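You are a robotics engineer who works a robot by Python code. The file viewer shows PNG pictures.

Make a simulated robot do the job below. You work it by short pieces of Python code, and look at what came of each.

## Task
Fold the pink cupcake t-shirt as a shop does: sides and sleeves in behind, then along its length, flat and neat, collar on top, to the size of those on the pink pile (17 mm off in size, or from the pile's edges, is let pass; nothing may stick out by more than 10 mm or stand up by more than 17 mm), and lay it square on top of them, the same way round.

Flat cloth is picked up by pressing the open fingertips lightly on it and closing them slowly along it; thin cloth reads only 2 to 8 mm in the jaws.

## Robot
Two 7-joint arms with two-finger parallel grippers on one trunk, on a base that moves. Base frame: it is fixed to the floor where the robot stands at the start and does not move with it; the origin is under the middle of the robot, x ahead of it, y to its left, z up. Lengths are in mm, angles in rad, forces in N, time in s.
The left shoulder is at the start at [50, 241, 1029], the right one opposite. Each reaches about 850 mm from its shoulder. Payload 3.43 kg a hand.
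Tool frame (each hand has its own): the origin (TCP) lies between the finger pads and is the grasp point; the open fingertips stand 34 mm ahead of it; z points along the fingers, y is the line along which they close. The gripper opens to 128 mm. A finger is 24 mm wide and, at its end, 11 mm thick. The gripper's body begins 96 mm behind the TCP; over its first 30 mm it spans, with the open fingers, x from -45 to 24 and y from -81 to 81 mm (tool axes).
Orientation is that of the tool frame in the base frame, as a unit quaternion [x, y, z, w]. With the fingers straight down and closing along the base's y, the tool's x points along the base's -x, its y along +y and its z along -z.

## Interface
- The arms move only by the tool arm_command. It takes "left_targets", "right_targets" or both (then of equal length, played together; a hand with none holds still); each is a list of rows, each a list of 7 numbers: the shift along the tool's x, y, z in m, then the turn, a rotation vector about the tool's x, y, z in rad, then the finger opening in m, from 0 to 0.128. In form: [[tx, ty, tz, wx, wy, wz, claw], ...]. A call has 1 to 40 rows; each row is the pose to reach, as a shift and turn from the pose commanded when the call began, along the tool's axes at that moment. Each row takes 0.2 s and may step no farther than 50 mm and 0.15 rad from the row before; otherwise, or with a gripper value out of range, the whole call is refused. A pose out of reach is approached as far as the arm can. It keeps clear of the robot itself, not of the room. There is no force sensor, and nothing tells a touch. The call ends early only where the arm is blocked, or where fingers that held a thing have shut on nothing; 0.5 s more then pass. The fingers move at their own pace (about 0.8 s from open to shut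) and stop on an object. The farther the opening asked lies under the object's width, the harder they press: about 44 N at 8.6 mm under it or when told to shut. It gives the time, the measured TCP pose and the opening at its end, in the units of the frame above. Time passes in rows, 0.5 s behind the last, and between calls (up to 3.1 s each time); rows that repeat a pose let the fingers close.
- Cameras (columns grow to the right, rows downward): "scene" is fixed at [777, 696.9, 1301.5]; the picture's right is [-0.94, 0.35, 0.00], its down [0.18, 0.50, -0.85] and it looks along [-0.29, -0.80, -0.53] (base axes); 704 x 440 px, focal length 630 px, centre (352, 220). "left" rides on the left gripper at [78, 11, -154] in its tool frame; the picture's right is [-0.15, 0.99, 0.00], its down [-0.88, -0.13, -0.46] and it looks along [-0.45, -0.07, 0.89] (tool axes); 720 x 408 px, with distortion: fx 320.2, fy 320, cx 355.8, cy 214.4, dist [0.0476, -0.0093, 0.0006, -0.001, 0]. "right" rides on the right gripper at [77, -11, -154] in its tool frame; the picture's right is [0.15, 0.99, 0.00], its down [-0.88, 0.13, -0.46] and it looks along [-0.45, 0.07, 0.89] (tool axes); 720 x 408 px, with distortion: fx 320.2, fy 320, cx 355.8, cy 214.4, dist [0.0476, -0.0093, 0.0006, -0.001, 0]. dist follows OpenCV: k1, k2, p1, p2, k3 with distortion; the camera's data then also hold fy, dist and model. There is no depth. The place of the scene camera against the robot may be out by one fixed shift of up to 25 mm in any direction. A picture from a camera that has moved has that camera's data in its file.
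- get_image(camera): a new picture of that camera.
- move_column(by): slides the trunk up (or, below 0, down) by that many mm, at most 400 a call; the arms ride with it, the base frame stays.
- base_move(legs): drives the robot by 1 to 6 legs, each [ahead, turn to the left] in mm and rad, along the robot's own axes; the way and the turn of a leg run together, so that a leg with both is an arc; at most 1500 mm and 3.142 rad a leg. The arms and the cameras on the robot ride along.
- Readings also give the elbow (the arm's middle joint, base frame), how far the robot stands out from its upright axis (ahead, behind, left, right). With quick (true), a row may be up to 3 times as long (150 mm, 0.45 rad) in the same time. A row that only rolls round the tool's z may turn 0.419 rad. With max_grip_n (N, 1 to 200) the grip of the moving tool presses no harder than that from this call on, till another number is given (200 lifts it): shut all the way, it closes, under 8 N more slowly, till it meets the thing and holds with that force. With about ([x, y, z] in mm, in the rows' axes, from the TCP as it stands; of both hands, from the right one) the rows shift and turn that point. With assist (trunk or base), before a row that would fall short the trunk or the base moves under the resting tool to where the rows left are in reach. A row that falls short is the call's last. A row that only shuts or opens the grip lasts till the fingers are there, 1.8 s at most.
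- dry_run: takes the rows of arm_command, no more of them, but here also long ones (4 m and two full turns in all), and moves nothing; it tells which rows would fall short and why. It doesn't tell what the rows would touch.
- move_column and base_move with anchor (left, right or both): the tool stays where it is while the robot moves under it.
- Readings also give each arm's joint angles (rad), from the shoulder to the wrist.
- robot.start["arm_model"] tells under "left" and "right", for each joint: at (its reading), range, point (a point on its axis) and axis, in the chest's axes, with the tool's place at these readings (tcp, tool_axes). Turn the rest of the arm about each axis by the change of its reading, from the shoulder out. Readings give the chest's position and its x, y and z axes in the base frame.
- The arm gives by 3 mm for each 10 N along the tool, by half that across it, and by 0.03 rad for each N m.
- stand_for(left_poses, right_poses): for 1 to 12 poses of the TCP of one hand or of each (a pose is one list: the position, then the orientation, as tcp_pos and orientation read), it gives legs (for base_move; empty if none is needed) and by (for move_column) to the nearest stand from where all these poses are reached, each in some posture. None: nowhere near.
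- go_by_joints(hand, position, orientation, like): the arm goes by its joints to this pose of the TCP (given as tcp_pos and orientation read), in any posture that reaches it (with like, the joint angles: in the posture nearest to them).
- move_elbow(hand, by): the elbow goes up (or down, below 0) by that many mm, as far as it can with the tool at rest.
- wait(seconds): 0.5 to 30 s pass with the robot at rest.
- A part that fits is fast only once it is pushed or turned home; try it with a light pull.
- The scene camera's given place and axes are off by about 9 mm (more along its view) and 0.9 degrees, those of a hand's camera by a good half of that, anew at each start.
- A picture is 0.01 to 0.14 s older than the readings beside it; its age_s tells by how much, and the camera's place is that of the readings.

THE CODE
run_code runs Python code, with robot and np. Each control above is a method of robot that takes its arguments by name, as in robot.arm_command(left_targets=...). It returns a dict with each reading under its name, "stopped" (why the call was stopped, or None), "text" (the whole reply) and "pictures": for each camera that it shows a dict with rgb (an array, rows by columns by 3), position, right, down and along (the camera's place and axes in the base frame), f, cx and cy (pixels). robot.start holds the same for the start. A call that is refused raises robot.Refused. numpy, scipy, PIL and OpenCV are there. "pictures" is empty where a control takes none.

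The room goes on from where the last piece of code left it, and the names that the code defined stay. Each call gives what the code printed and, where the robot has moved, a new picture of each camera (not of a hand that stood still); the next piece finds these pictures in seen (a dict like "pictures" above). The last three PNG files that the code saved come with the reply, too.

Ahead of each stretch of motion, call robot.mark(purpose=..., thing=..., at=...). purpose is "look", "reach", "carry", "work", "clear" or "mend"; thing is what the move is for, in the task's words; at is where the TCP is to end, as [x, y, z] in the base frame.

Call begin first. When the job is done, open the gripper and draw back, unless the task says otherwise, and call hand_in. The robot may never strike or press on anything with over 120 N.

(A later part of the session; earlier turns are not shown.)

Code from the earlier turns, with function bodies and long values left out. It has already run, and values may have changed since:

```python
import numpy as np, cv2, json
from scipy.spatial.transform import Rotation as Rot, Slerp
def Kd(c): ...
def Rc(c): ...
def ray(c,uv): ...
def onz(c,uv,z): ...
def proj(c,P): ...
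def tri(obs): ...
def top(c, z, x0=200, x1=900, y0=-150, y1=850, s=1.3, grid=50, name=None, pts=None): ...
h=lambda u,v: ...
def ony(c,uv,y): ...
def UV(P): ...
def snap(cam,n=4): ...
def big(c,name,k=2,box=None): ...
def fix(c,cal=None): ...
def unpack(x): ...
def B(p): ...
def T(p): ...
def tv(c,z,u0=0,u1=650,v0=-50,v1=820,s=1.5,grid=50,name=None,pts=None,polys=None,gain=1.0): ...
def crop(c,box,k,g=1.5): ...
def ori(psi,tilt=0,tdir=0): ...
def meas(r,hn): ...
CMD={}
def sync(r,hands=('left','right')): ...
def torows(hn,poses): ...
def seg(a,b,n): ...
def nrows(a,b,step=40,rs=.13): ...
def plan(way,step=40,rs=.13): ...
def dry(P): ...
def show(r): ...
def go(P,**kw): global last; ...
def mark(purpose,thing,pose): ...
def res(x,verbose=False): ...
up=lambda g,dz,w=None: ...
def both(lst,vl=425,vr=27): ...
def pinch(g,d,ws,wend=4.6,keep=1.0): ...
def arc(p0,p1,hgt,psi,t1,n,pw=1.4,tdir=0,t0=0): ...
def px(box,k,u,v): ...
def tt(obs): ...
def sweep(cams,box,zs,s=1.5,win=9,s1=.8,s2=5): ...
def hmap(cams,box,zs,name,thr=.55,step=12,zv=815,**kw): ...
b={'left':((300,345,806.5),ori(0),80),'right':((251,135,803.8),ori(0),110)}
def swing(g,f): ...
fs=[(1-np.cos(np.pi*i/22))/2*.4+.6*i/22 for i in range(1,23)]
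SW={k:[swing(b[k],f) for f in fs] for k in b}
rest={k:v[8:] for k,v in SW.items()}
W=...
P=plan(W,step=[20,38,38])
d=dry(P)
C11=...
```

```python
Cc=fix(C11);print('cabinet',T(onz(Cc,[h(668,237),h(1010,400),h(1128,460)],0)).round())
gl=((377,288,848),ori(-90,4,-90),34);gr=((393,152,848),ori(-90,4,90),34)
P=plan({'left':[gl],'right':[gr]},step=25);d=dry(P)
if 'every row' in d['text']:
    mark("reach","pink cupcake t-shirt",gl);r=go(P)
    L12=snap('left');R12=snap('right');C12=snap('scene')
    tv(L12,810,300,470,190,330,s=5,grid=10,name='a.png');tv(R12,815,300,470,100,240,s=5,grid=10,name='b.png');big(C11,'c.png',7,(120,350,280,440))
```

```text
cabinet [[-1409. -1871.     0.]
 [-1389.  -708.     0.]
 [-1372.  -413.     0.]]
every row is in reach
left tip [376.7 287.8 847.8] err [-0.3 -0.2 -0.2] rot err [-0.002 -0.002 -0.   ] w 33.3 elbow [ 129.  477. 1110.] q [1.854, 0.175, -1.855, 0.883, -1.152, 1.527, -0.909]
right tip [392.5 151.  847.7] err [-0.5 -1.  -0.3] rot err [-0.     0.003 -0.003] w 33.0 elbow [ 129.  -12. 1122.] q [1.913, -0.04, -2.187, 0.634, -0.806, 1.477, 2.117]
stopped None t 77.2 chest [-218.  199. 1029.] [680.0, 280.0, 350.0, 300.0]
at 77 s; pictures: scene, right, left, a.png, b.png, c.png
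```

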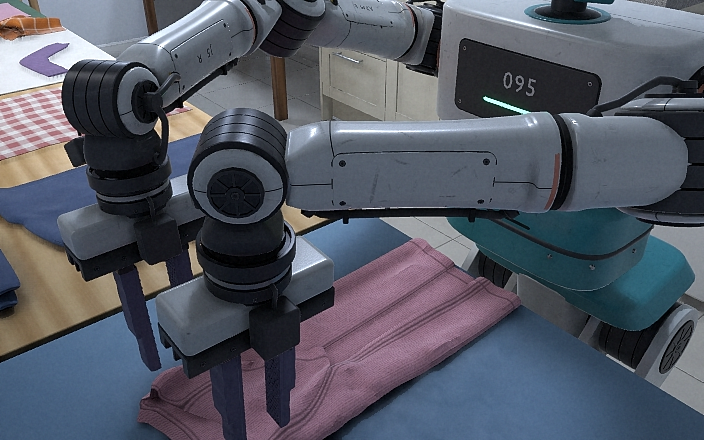

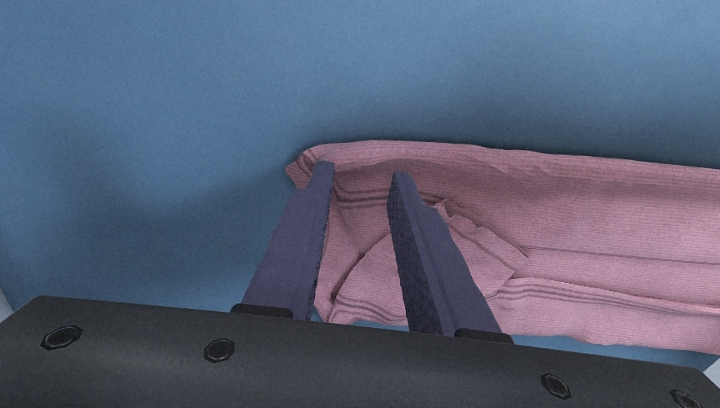

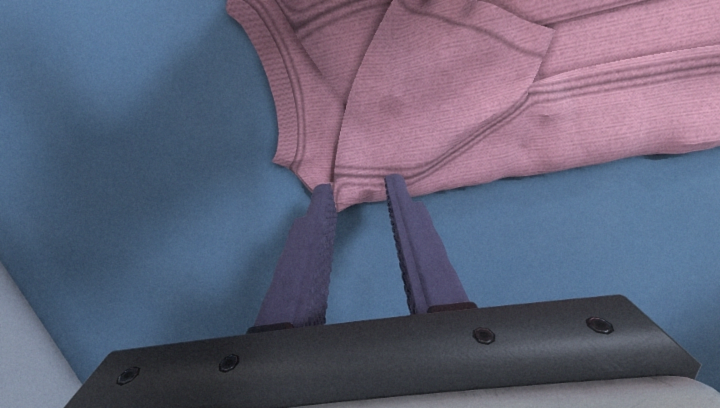

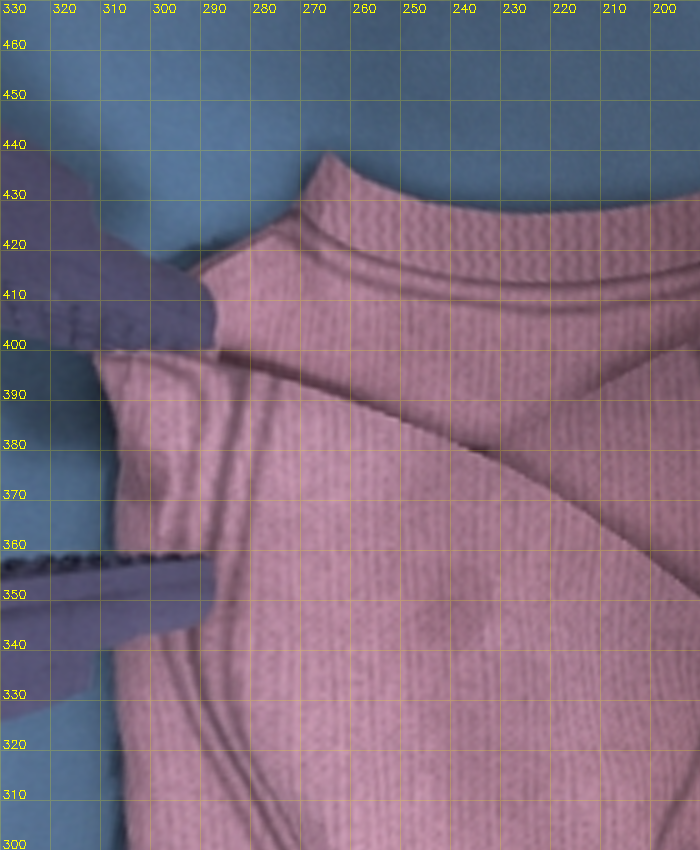

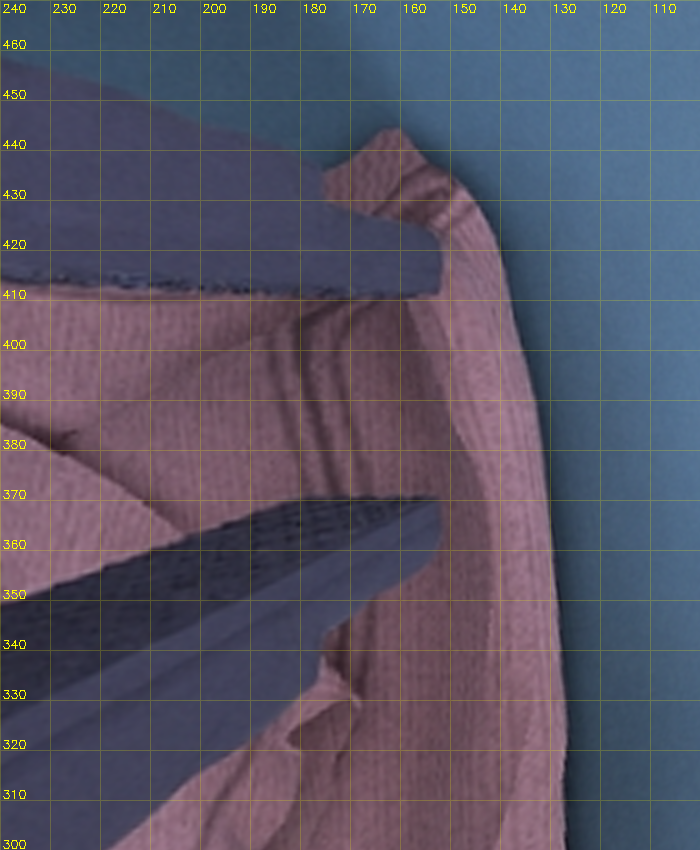

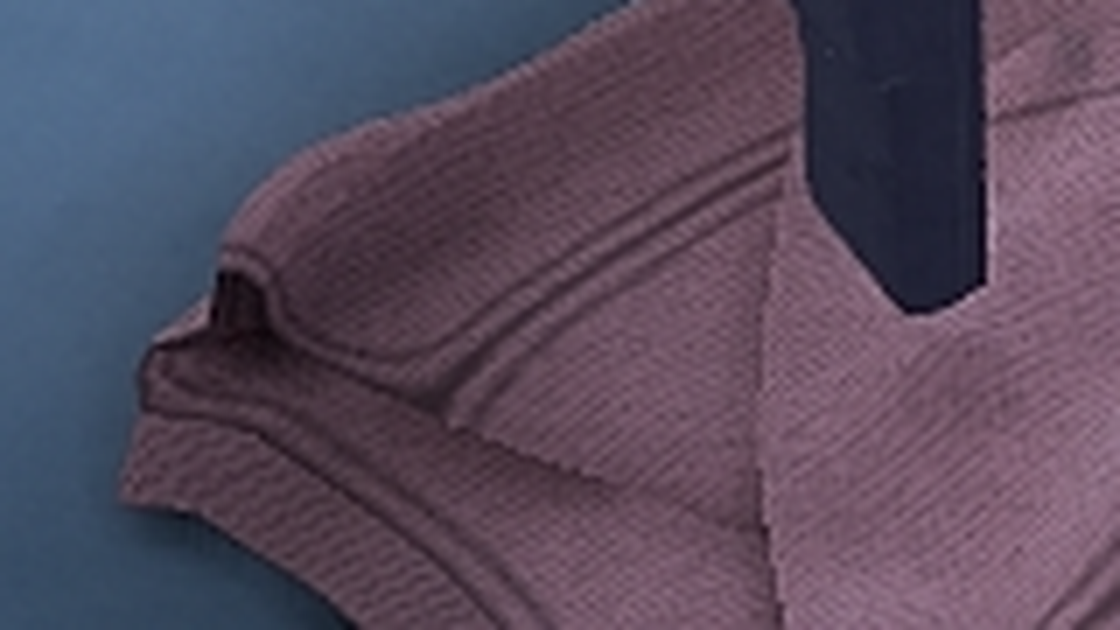

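```python
gl=((370,289,804),ori(-90,4,-90),40);gr=((387,151,804),ori(-90,4,90),40)
P=plan({'left':[((371,293,826),gl[1],40),gl],'right':[((387,170,822),gr[1],40),gr]},step=[14,6])
mark("reach","pink cupcake t-shirt",gl)
d=dry(P)
if 'every row' in d['text']:
    r=go(P);big(snap('right',2),'b.png',4,(200,60,520,310))
```

```text
every row is in reach
left tip [369.7 289.5 805.7] err [-0.3  0.5  1.7] rot err [-0.004 -0.003 -0.   ] w 38.2 elbow [ 130.  491. 1093.] q [1.799, 0.218, -1.876, 0.984, -1.19, 1.44, -0.864]
right tip [386.6 150.4 805.3] err [-0.4 -0.6  1.3] rot err [ 0.003  0.    -0.003] w 40.0 elbow [ 134.  -28. 1107.] q [1.859, 0.017, -2.14, 0.757, -0.899, 1.382, 2.178]
stopped None t 79.3 chest [-218.  199. 1029.] [670.0, 280.0, 360.0, 300.0]
at 79 s; pictures: scene, right, left, b.png
```

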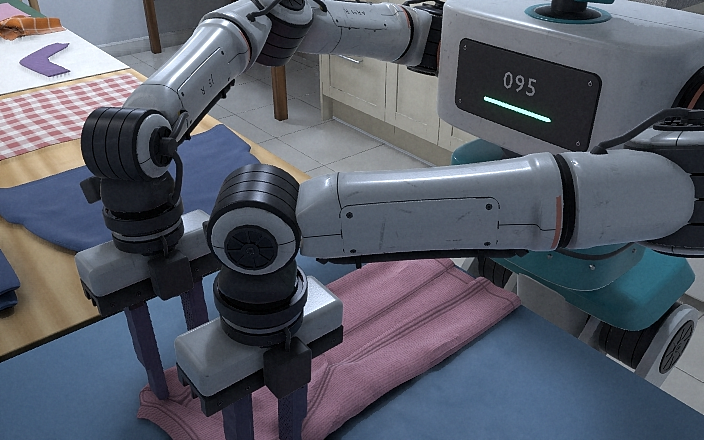

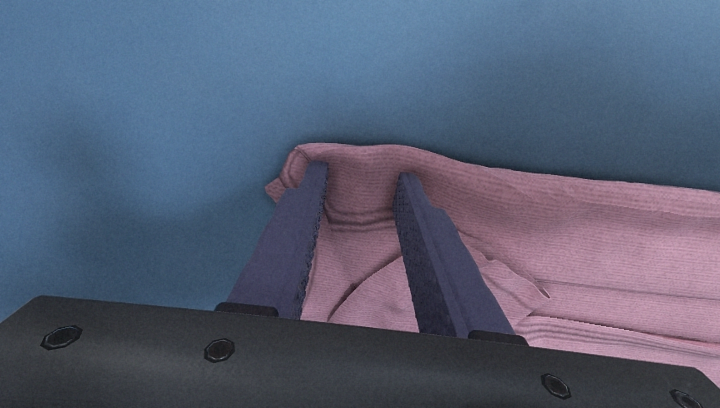

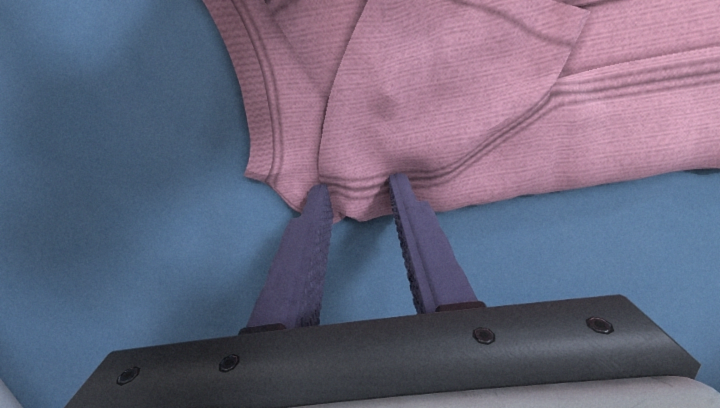

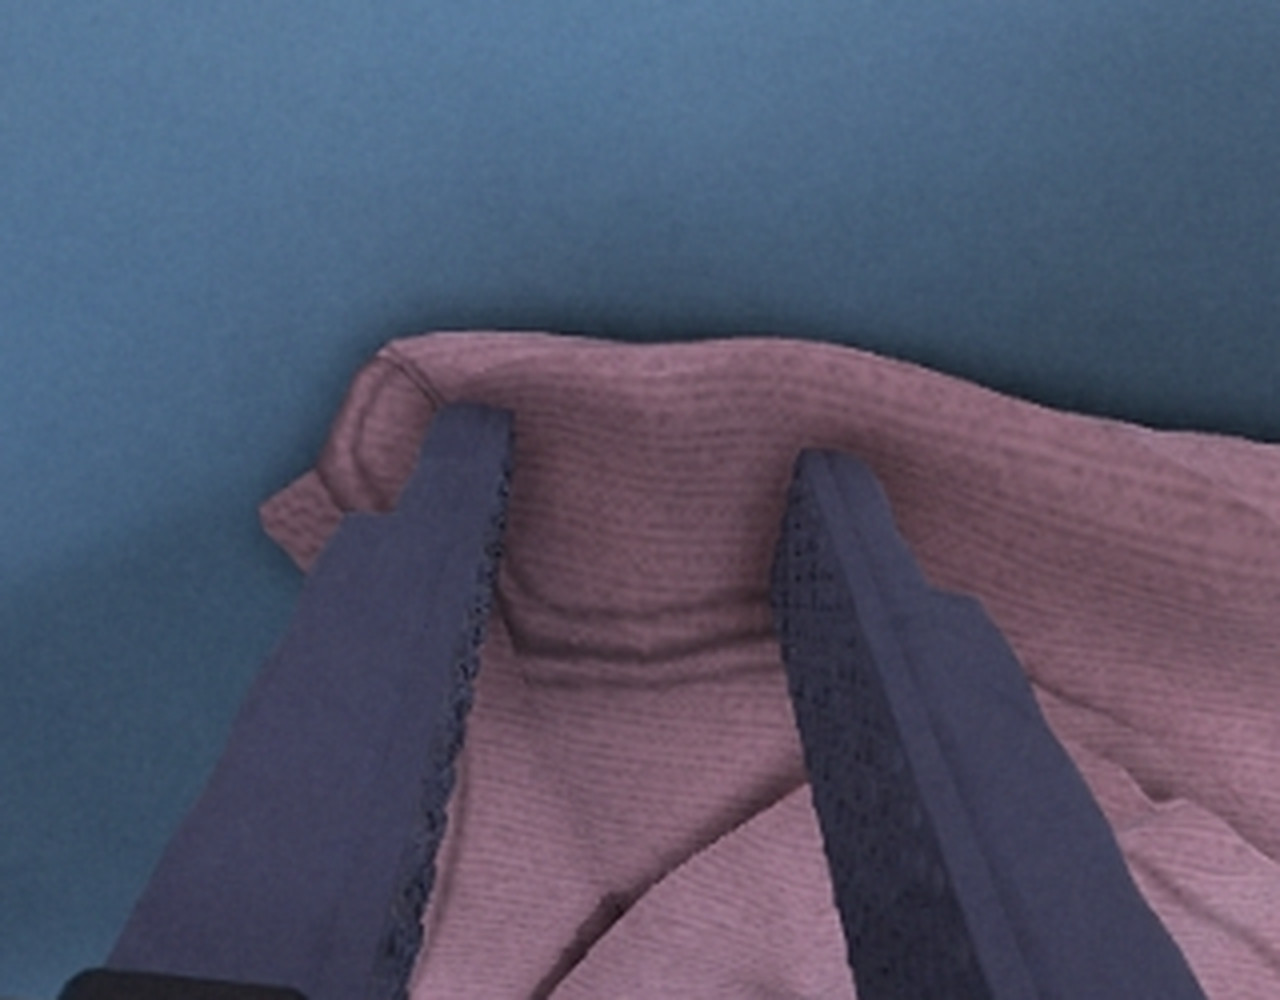

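```python
ws=[35,31,27,23,19.5,16,12.5,0,0]
mark("reach","pink cupcake t-shirt",gl)
r=go({'left':pinch(gl,(-1,0,0),ws,wend=9),'right':pinch(gr,(-1,0,0),ws,wend=9)})
L13=snap('left');R13=snap('right');C13=snap('scene')
big(L13,'a.png',4,(200,0,520,280));big(R13,'b.png',4,(200,60,520,310));tv(C13,810,-20,470,80,350,s=2.5,grid=20,name='c.png',gain=1.2);
```

```text
left tip [354.3 288.8 805.4] err [-0.2 -0.2  1.4] rot err [ 0.    -0.003 -0.003] w 5.6 elbow [ 127.  503. 1098.] q [1.817, 0.258, -1.878, 1.091, -1.197, 1.422, -0.806]
right tip [372.  149.8 805.3] err [ 0.5 -1.2  1.3] rot err [ 0.002 -0.001 -0.005] w 4.2 elbow [ 131.  -43. 1119.] q [1.899, 0.065, -2.143, 0.895, -0.908, 1.339, 2.244]
stopped None t 81.3 chest [-218.  199. 1029.] [660.0, 280.0, 370.0, 320.0]
at 82 s; pictures: scene, right, left, a.png, b.png, c.png
```

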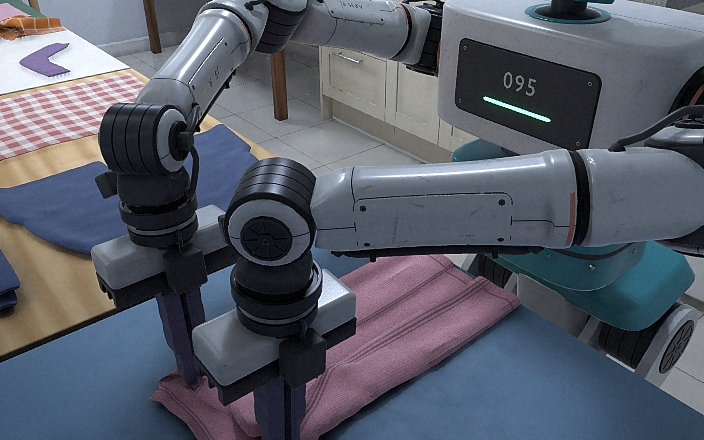

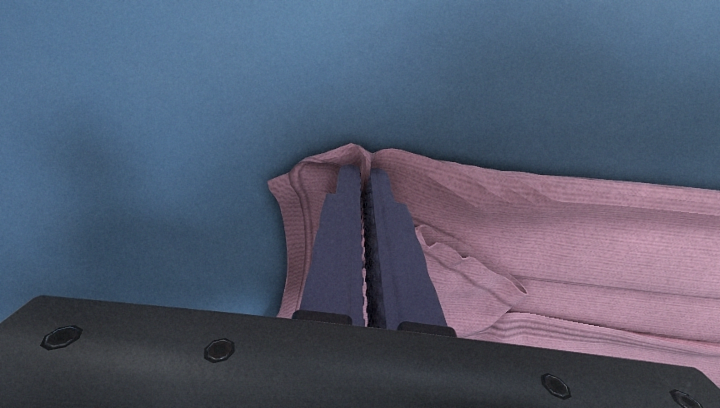

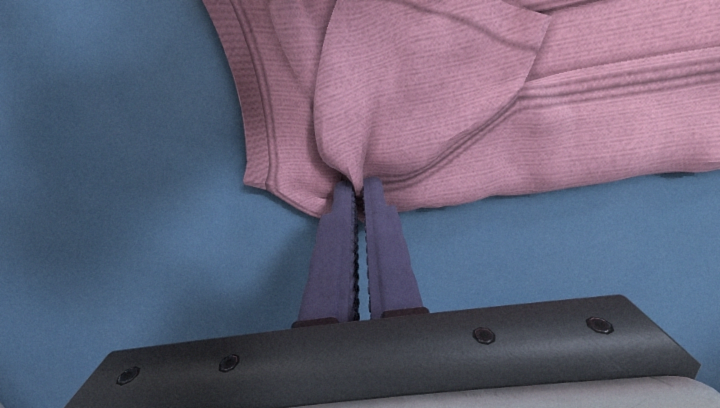

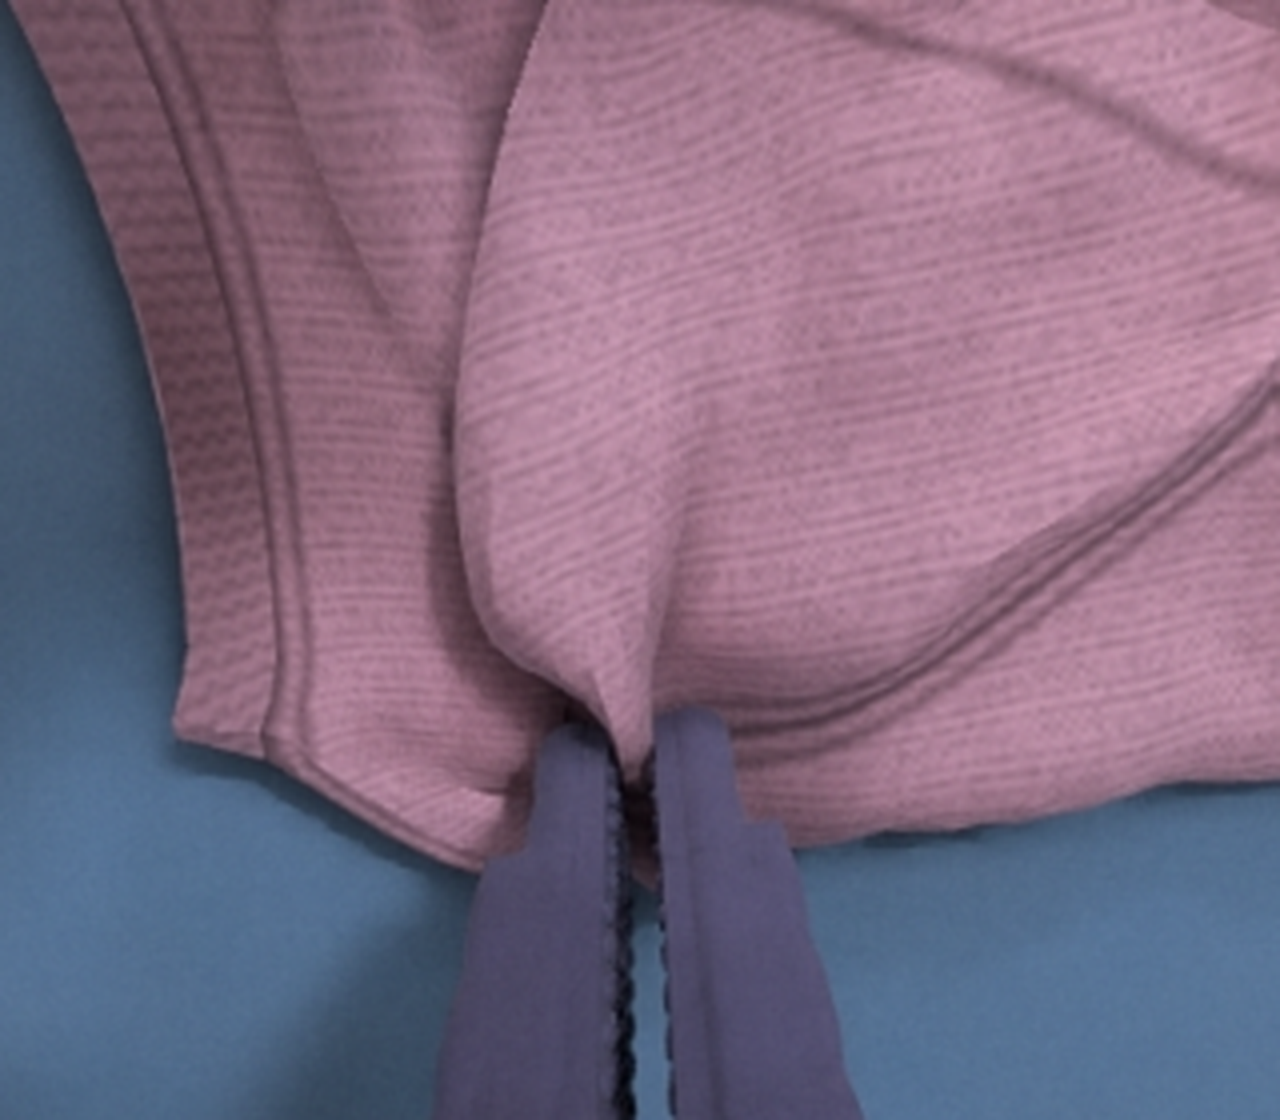

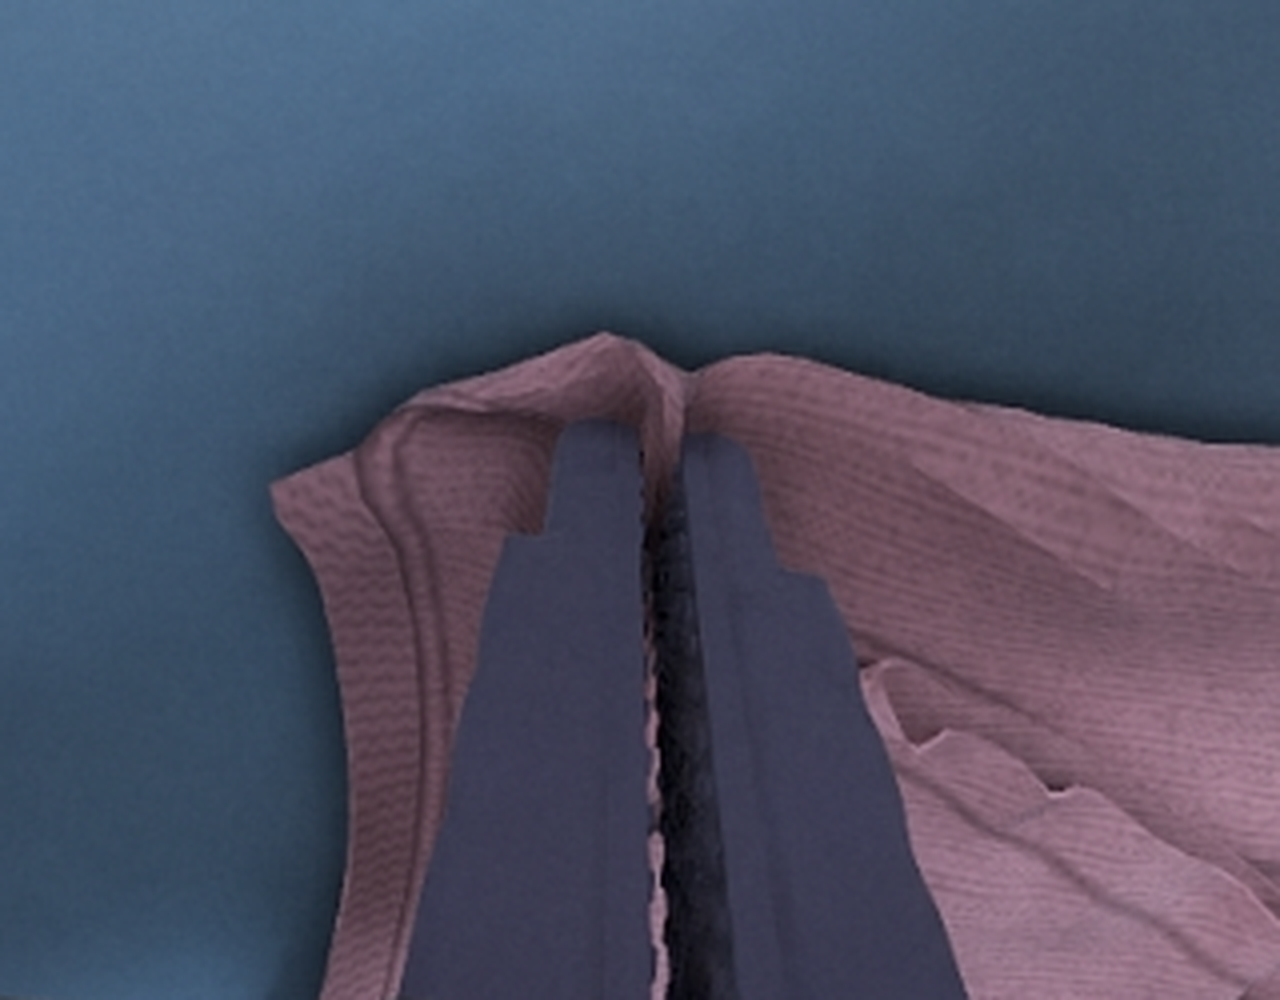

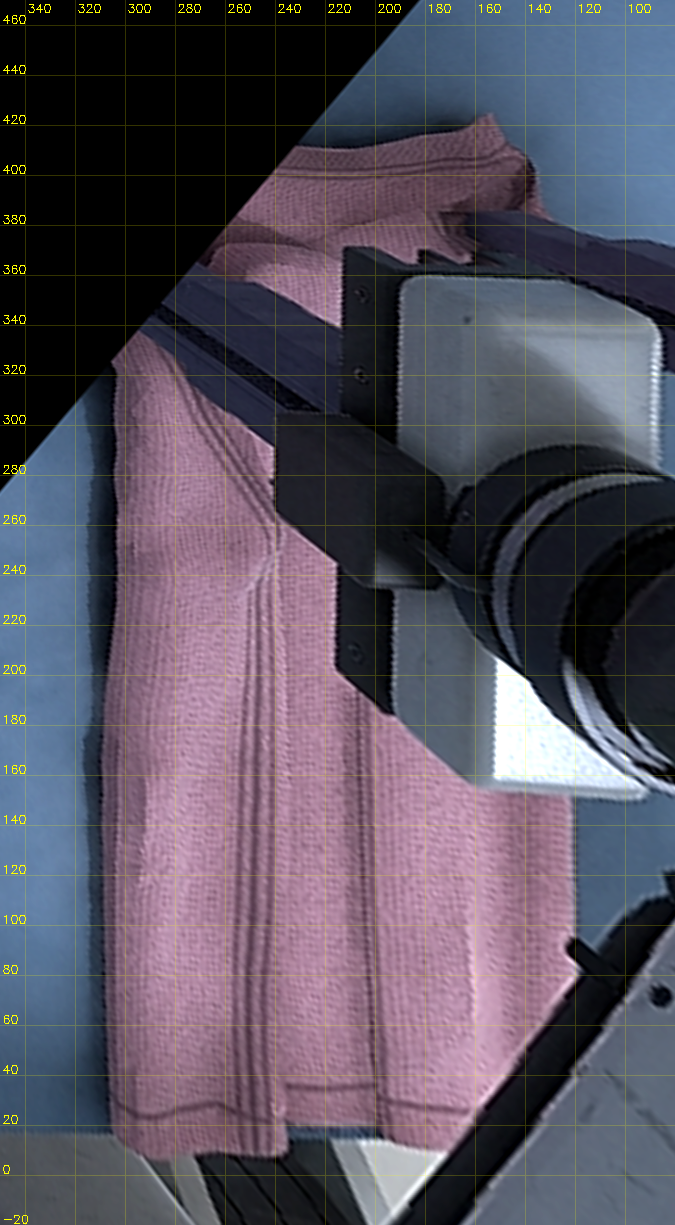

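```python
W={'left':[((335,289,848),gl[1],0)],'right':[((352,150,850),gr[1],0)]}
mark("work","pink cupcake t-shirt",W['left'][0])
r=go(plan(W,step=12))
L14=snap('left');R14=snap('right');C14=snap('scene')
big(L14,'a.png',4,(200,0,520,280));big(R14,'b.png',4,(200,60,520,310));big(C14,'c.png',5,(110,290,370,440))
```

```text
left tip [334.5 288.5 847.7] err [-0.5 -0.5 -0.3] rot err [ 0.001  0.    -0.003] w 5.4 elbow [ 117.  514. 1125.] q [1.913, 0.295, -1.873, 1.183, -1.147, 1.47, -0.756]
right tip [352.  148.7 850.3] err [-0.  -1.3  0.3] rot err [ 0.002 -0.001 -0.005] w 4.1 elbow [ 119.  -58. 1151.] q [2.005, 0.113, -2.119, 1.009, -0.887, 1.381, 2.299]
stopped None t 82.9 chest [-218.  199. 1030.] [640.0, 280.0, 380.0, 330.0]
at 83 s; pictures: scene, right, left, a.png, b.png, c.png
```

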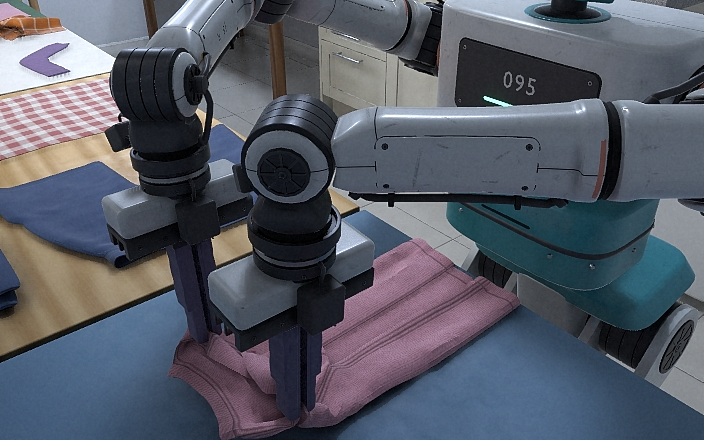

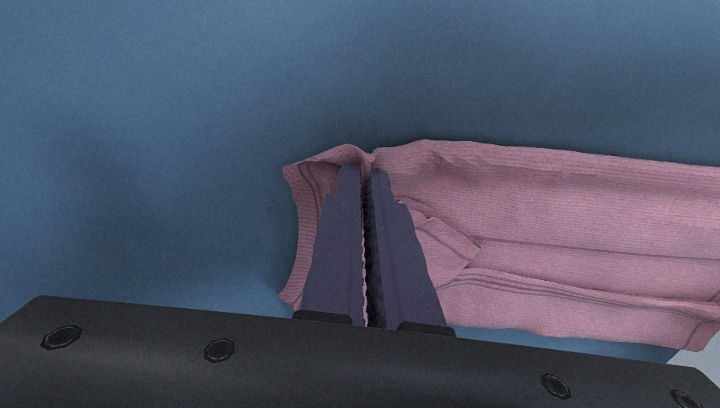

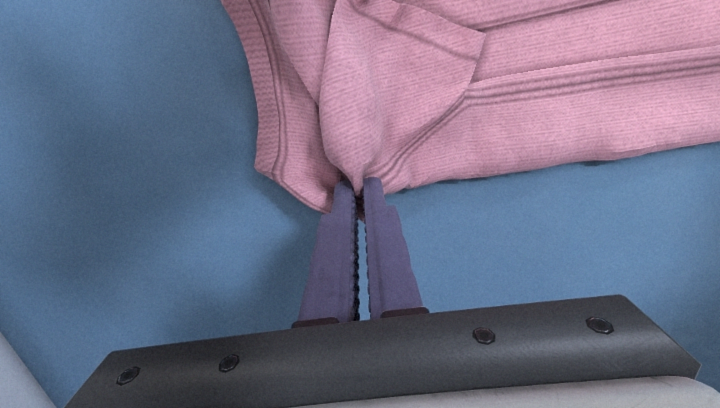

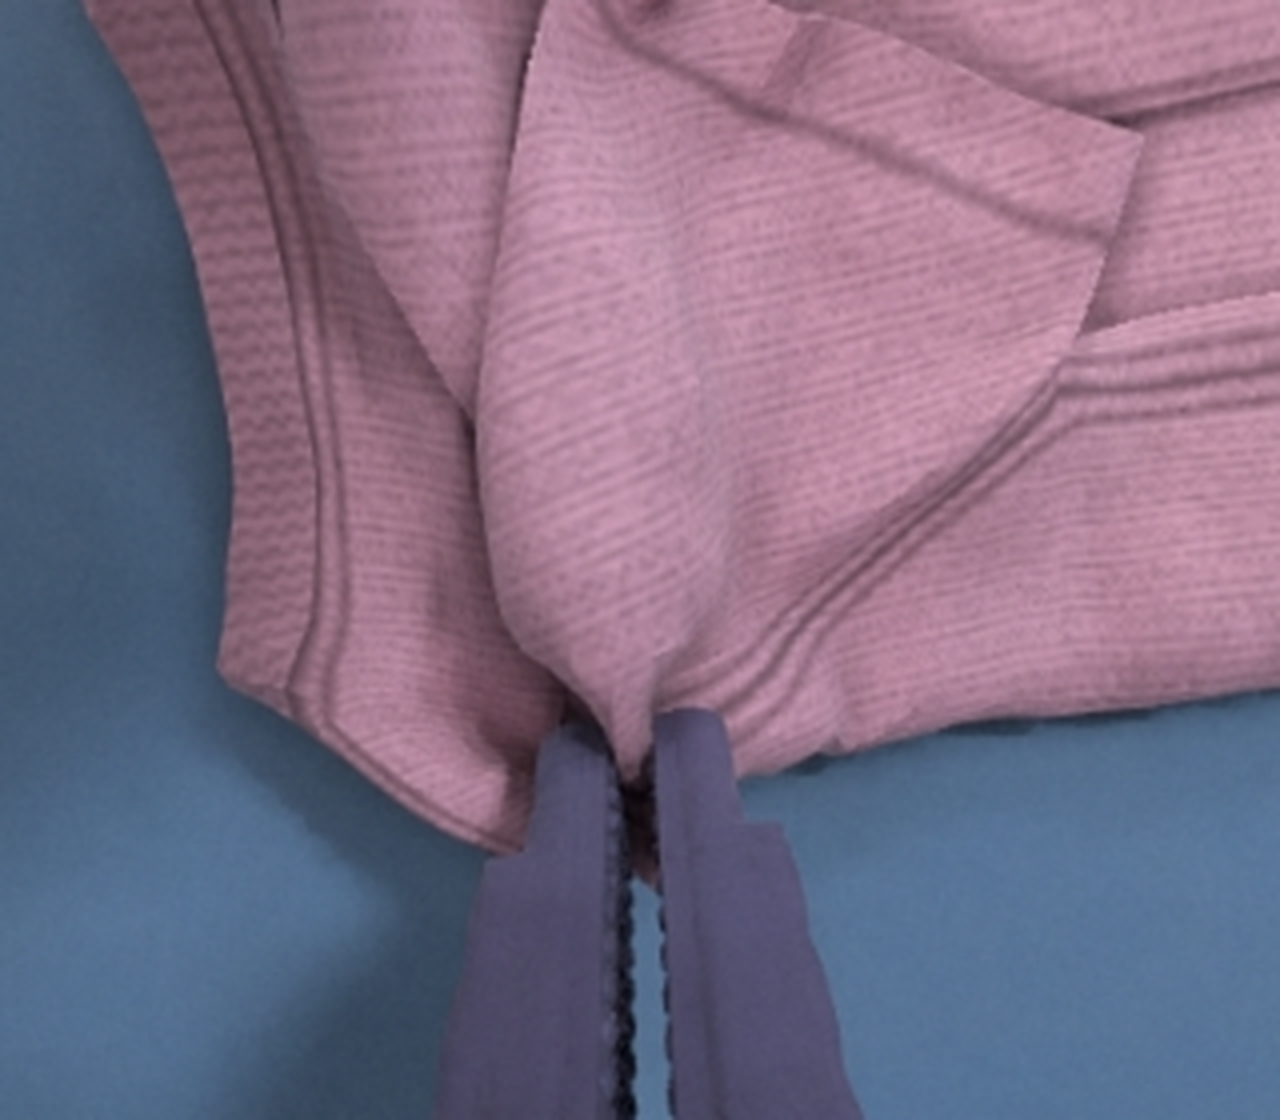

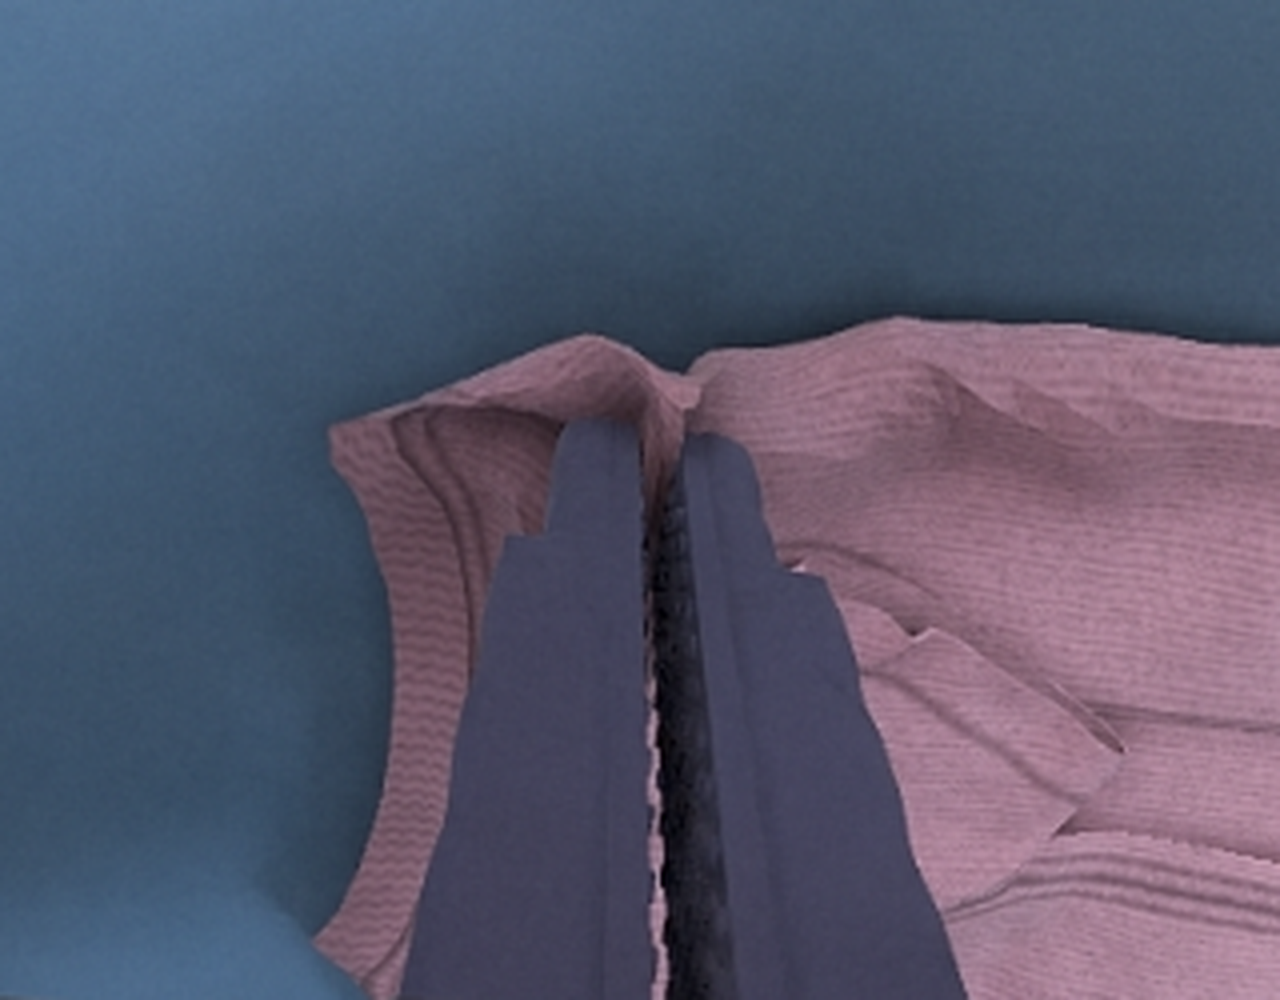

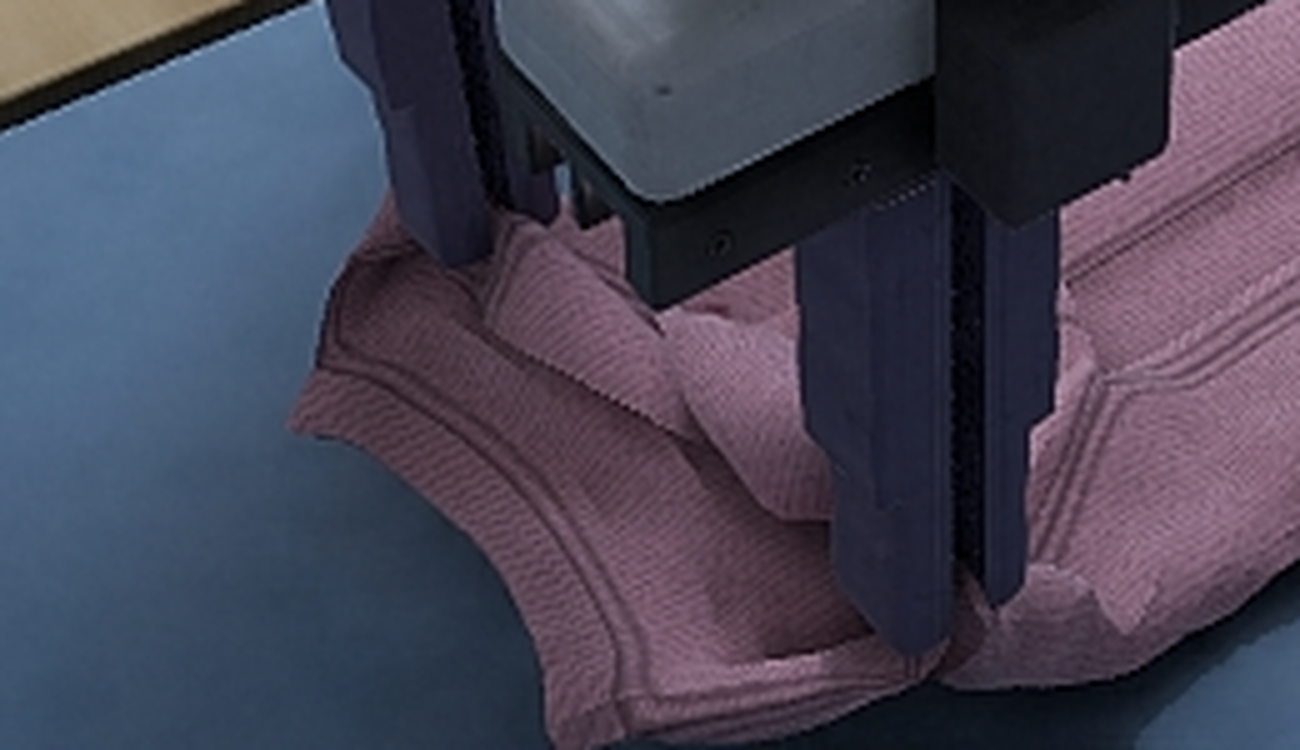

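```python
W={'left':[((275,287,908),gl[1],0),((225,285,936),gl[1],0),((190,284,932),gl[1],0)],
   'right':[((284,148,918),gr[1],0),((226,146,950),gr[1],0),((187,145,945),gr[1],0)]}
P=plan(W,step=20);d=dry(P)
if 'every row' in d['text']:
    mark("work","pink cupcake t-shirt",W['left'][-1]);r=go(P)
    L15=snap('left');R15=snap('right');C15=snap('scene');big(C15,'c.png',4,(220,190,540,440));big(L15,'a.png');big(R15,'b.png')
```

```text
every row is in reach
left tip [189.9 284.3 932.4] err [-0.1  0.3  0.4] rot err [ 0.004 -0.    -0.003] w 5.4 elbow [  62.  574. 1187.] q [2.182, 0.503, -1.773, 1.749, -1.005, 1.525, -0.384]
right tip [186.8 144.4 945.1] err [-0.2 -0.6  0.1] rot err [ 0.002  0.002 -0.005] w 4.1 elbow [  37. -134. 1244.] q [2.417, 0.363, -2.032, 1.7, -0.77, 1.361, 2.663]
stopped None t 85.7 chest [-218.  199. 1029.] [470.0, 280.0, 440.0, 400.0]
at 91 s; pictures: scene, right, left, c.png, a.png, b.png
```

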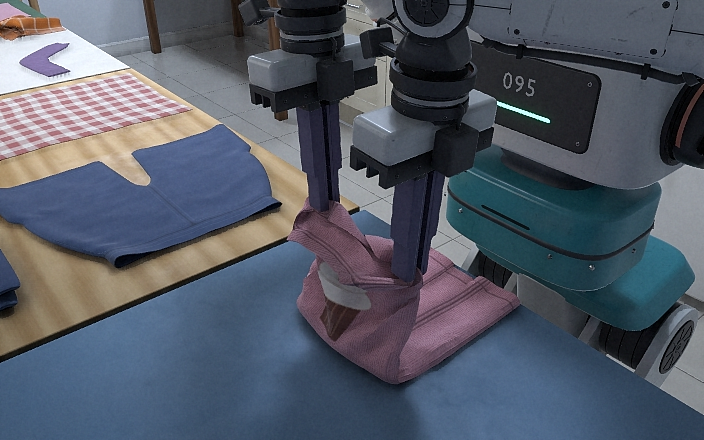

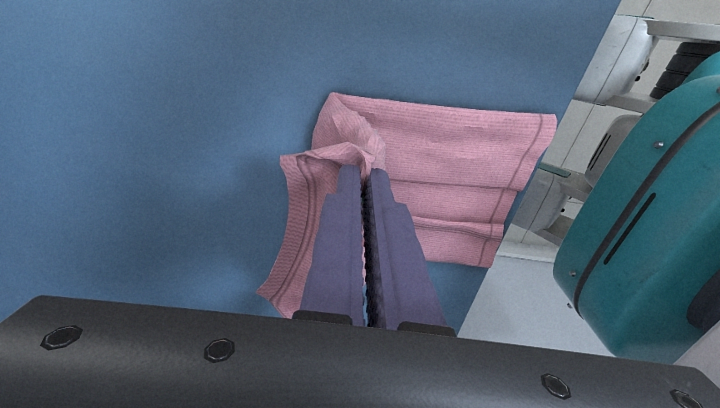

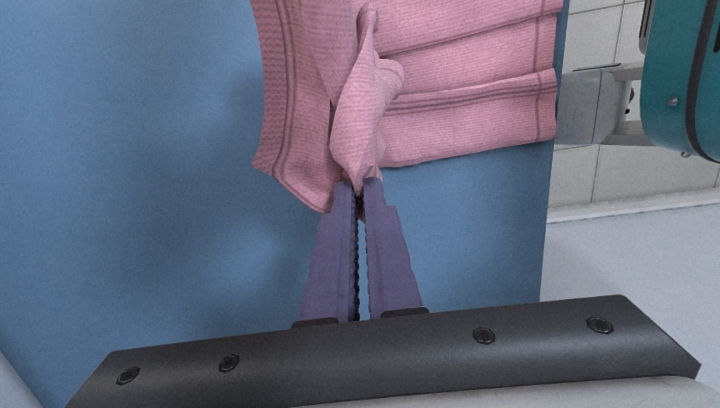

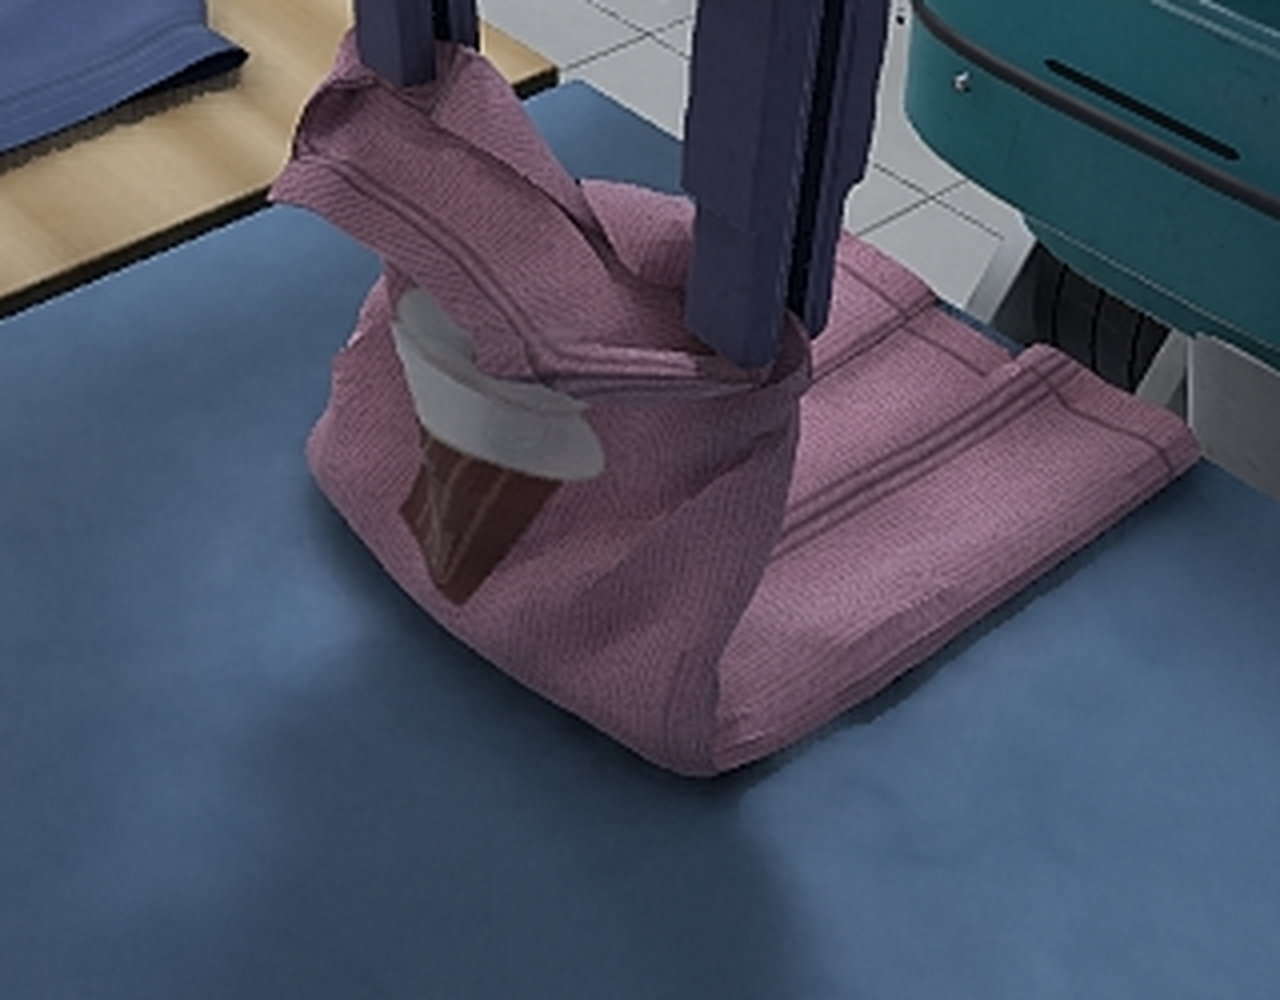

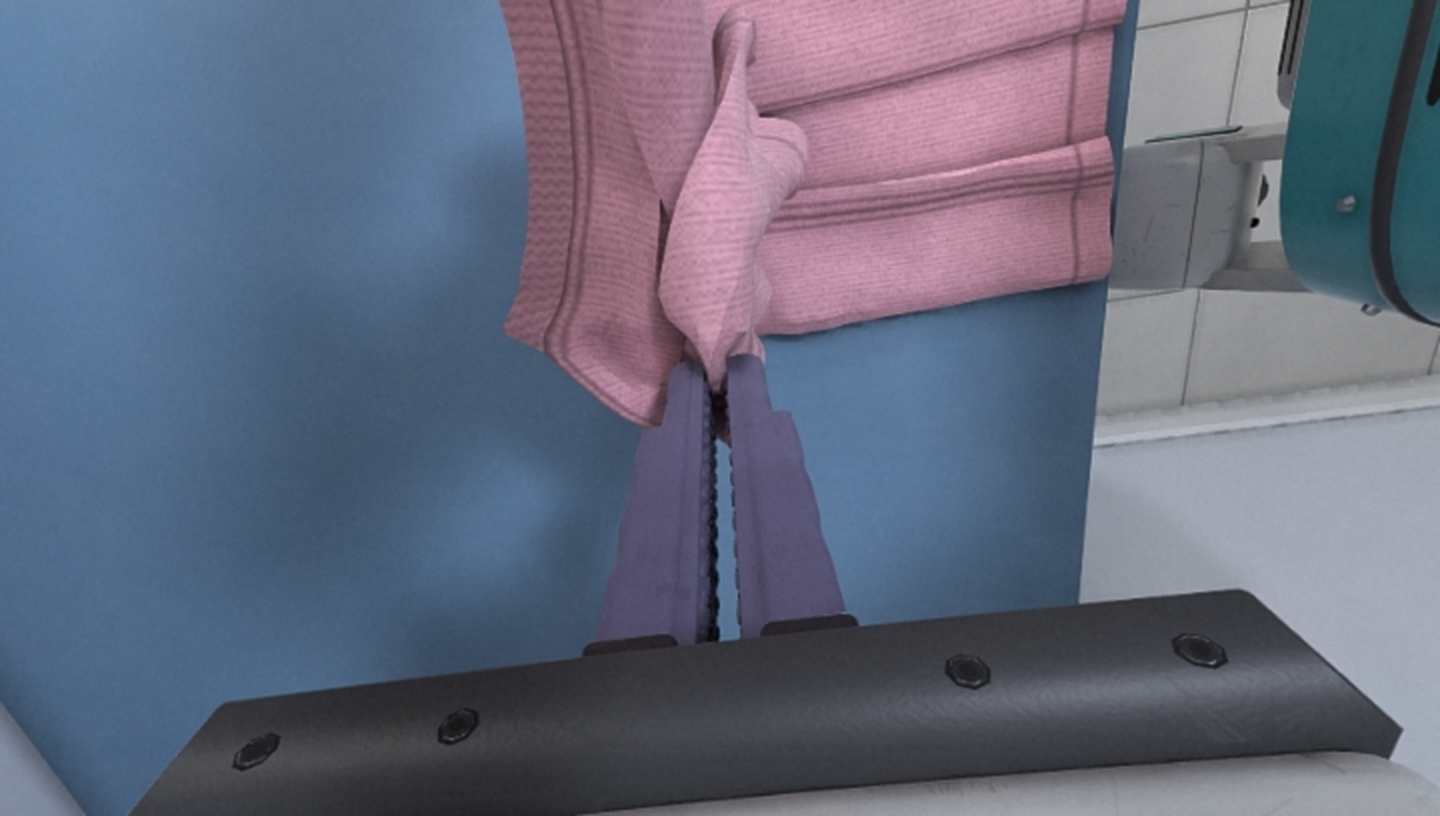

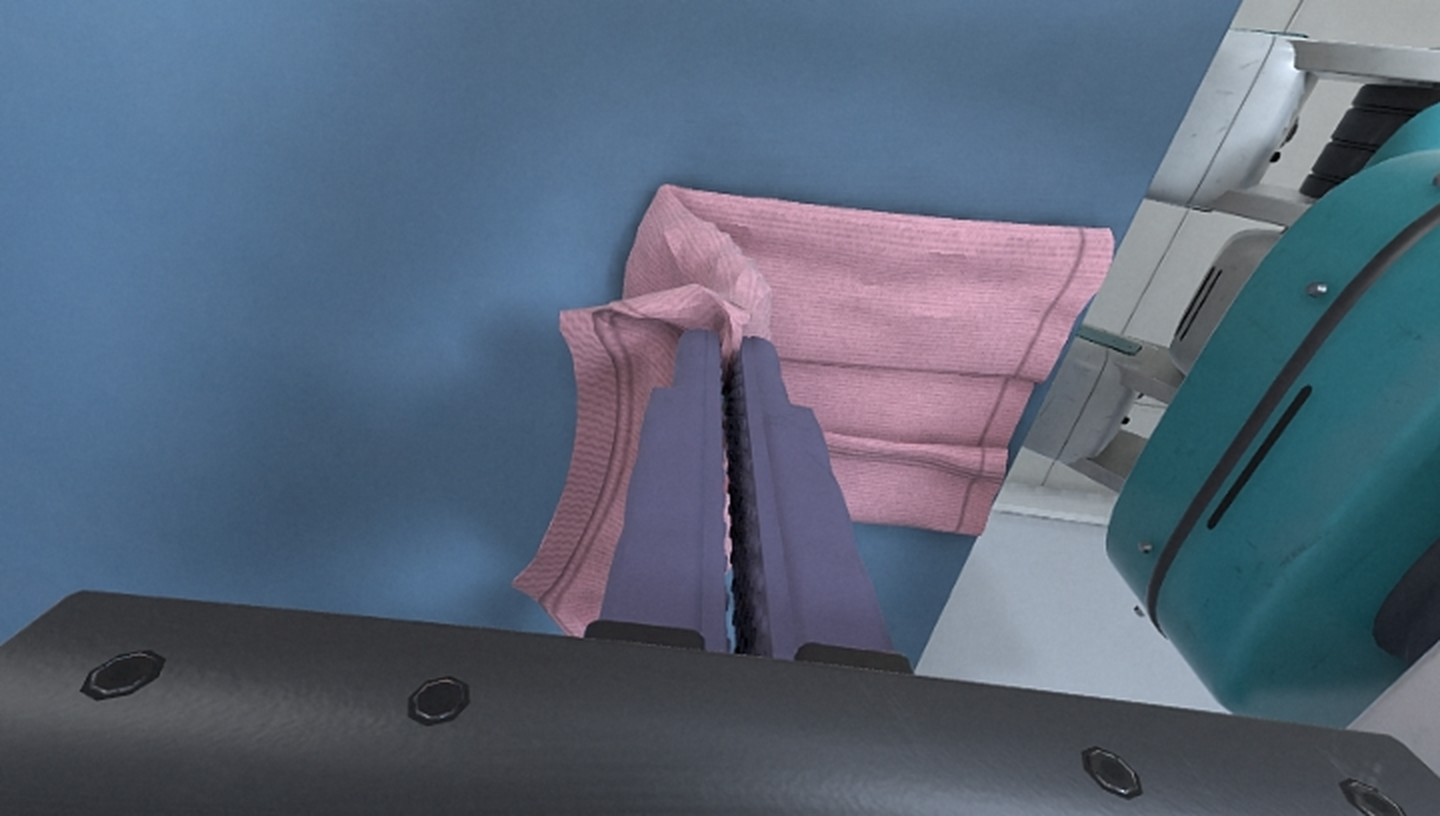

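```python
def fw(t,lat,yaw=0):
    return Rot.from_rotvec([0,0,np.radians(yaw)])*Rot.from_rotvec([0,-np.radians(t),0])*ori(-90,abs(lat),np.sign(lat)*90)
W={'left':[((164,284,912),fw(28,-5),0)],'right':[((159,142,923),fw(28,5),0)]}
P=plan(W,step=25,rs=.08);d=dry(P)
if 'every row' in d['text']:
    mark("work","pink cupcake t-shirt",W['left'][-1]);r=go(P)
    r=robot.base_move(legs=[[-320,0]],anchor="both");last=r;show(r);print(r['text'][:300])
```

```text
every row is in reach
left tip [163.9 284.1 912. ] err [-0.1  0.1 -0. ] rot err [0.    0.    0.001] w 5.4 elbow [  21.  601. 1216.] q [2.365, 0.597, -1.826, 2.344, -1.454, 1.251, 0.127]
right tip [159.9 141.4 923.1] err [ 0.9 -0.6  0.1] rot err [-0.005  0.009  0.005] w 4.1 elbow [ -95.  -97. 1326.] q [2.95, 0.227, -2.304, 2.285, -0.967, 0.693, 3.018]
stopped None t 92.8 chest [-218.  199. 1029.] [400.0, 280.0, 460.0, 370.0]
left tip [161.6 283.6 911.7] err [-2.4 -0.4 -0.3] rot err [-0.001  0.002  0.   ] w 5.4 elbow [-203.  490. 1133.] q [1.934, 0.222, -1.864, 0.986, -1.421, 1.175, -0.833]
right tip [156.4 141.  922.7] err [-2.6 -1.  -0.3] rot err [ 0.001 -0.    -0.003] w 4.1 elbow [-223.  -43. 1189.] q [2.155, 0.049, -2.342, 0.965, -0.913, 0.977, 2.25]
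stopped None t 100.0 chest [-540.  197. 1029.] [720.0, 280.0, 360.0, 320.0]
time_s: 100.0
left_tcp_pos: [516.7, 238.8, 941.6]
left_orientation: [0.786, -0.568, 0.174, -0.172]
left_width: 5.4
left_joint angles: [1.934, 0.222, -1.864, 0.986, -1.421, 1.175, -0.833]
left_elbow: [120.0, 314.0, 1133.0]
right_tcp_pos: [561.3, 97.0, 952.6]
right_orientation: [0.797, -0.552, 0.105,
at 100 s; pictures: scene, right, left
```

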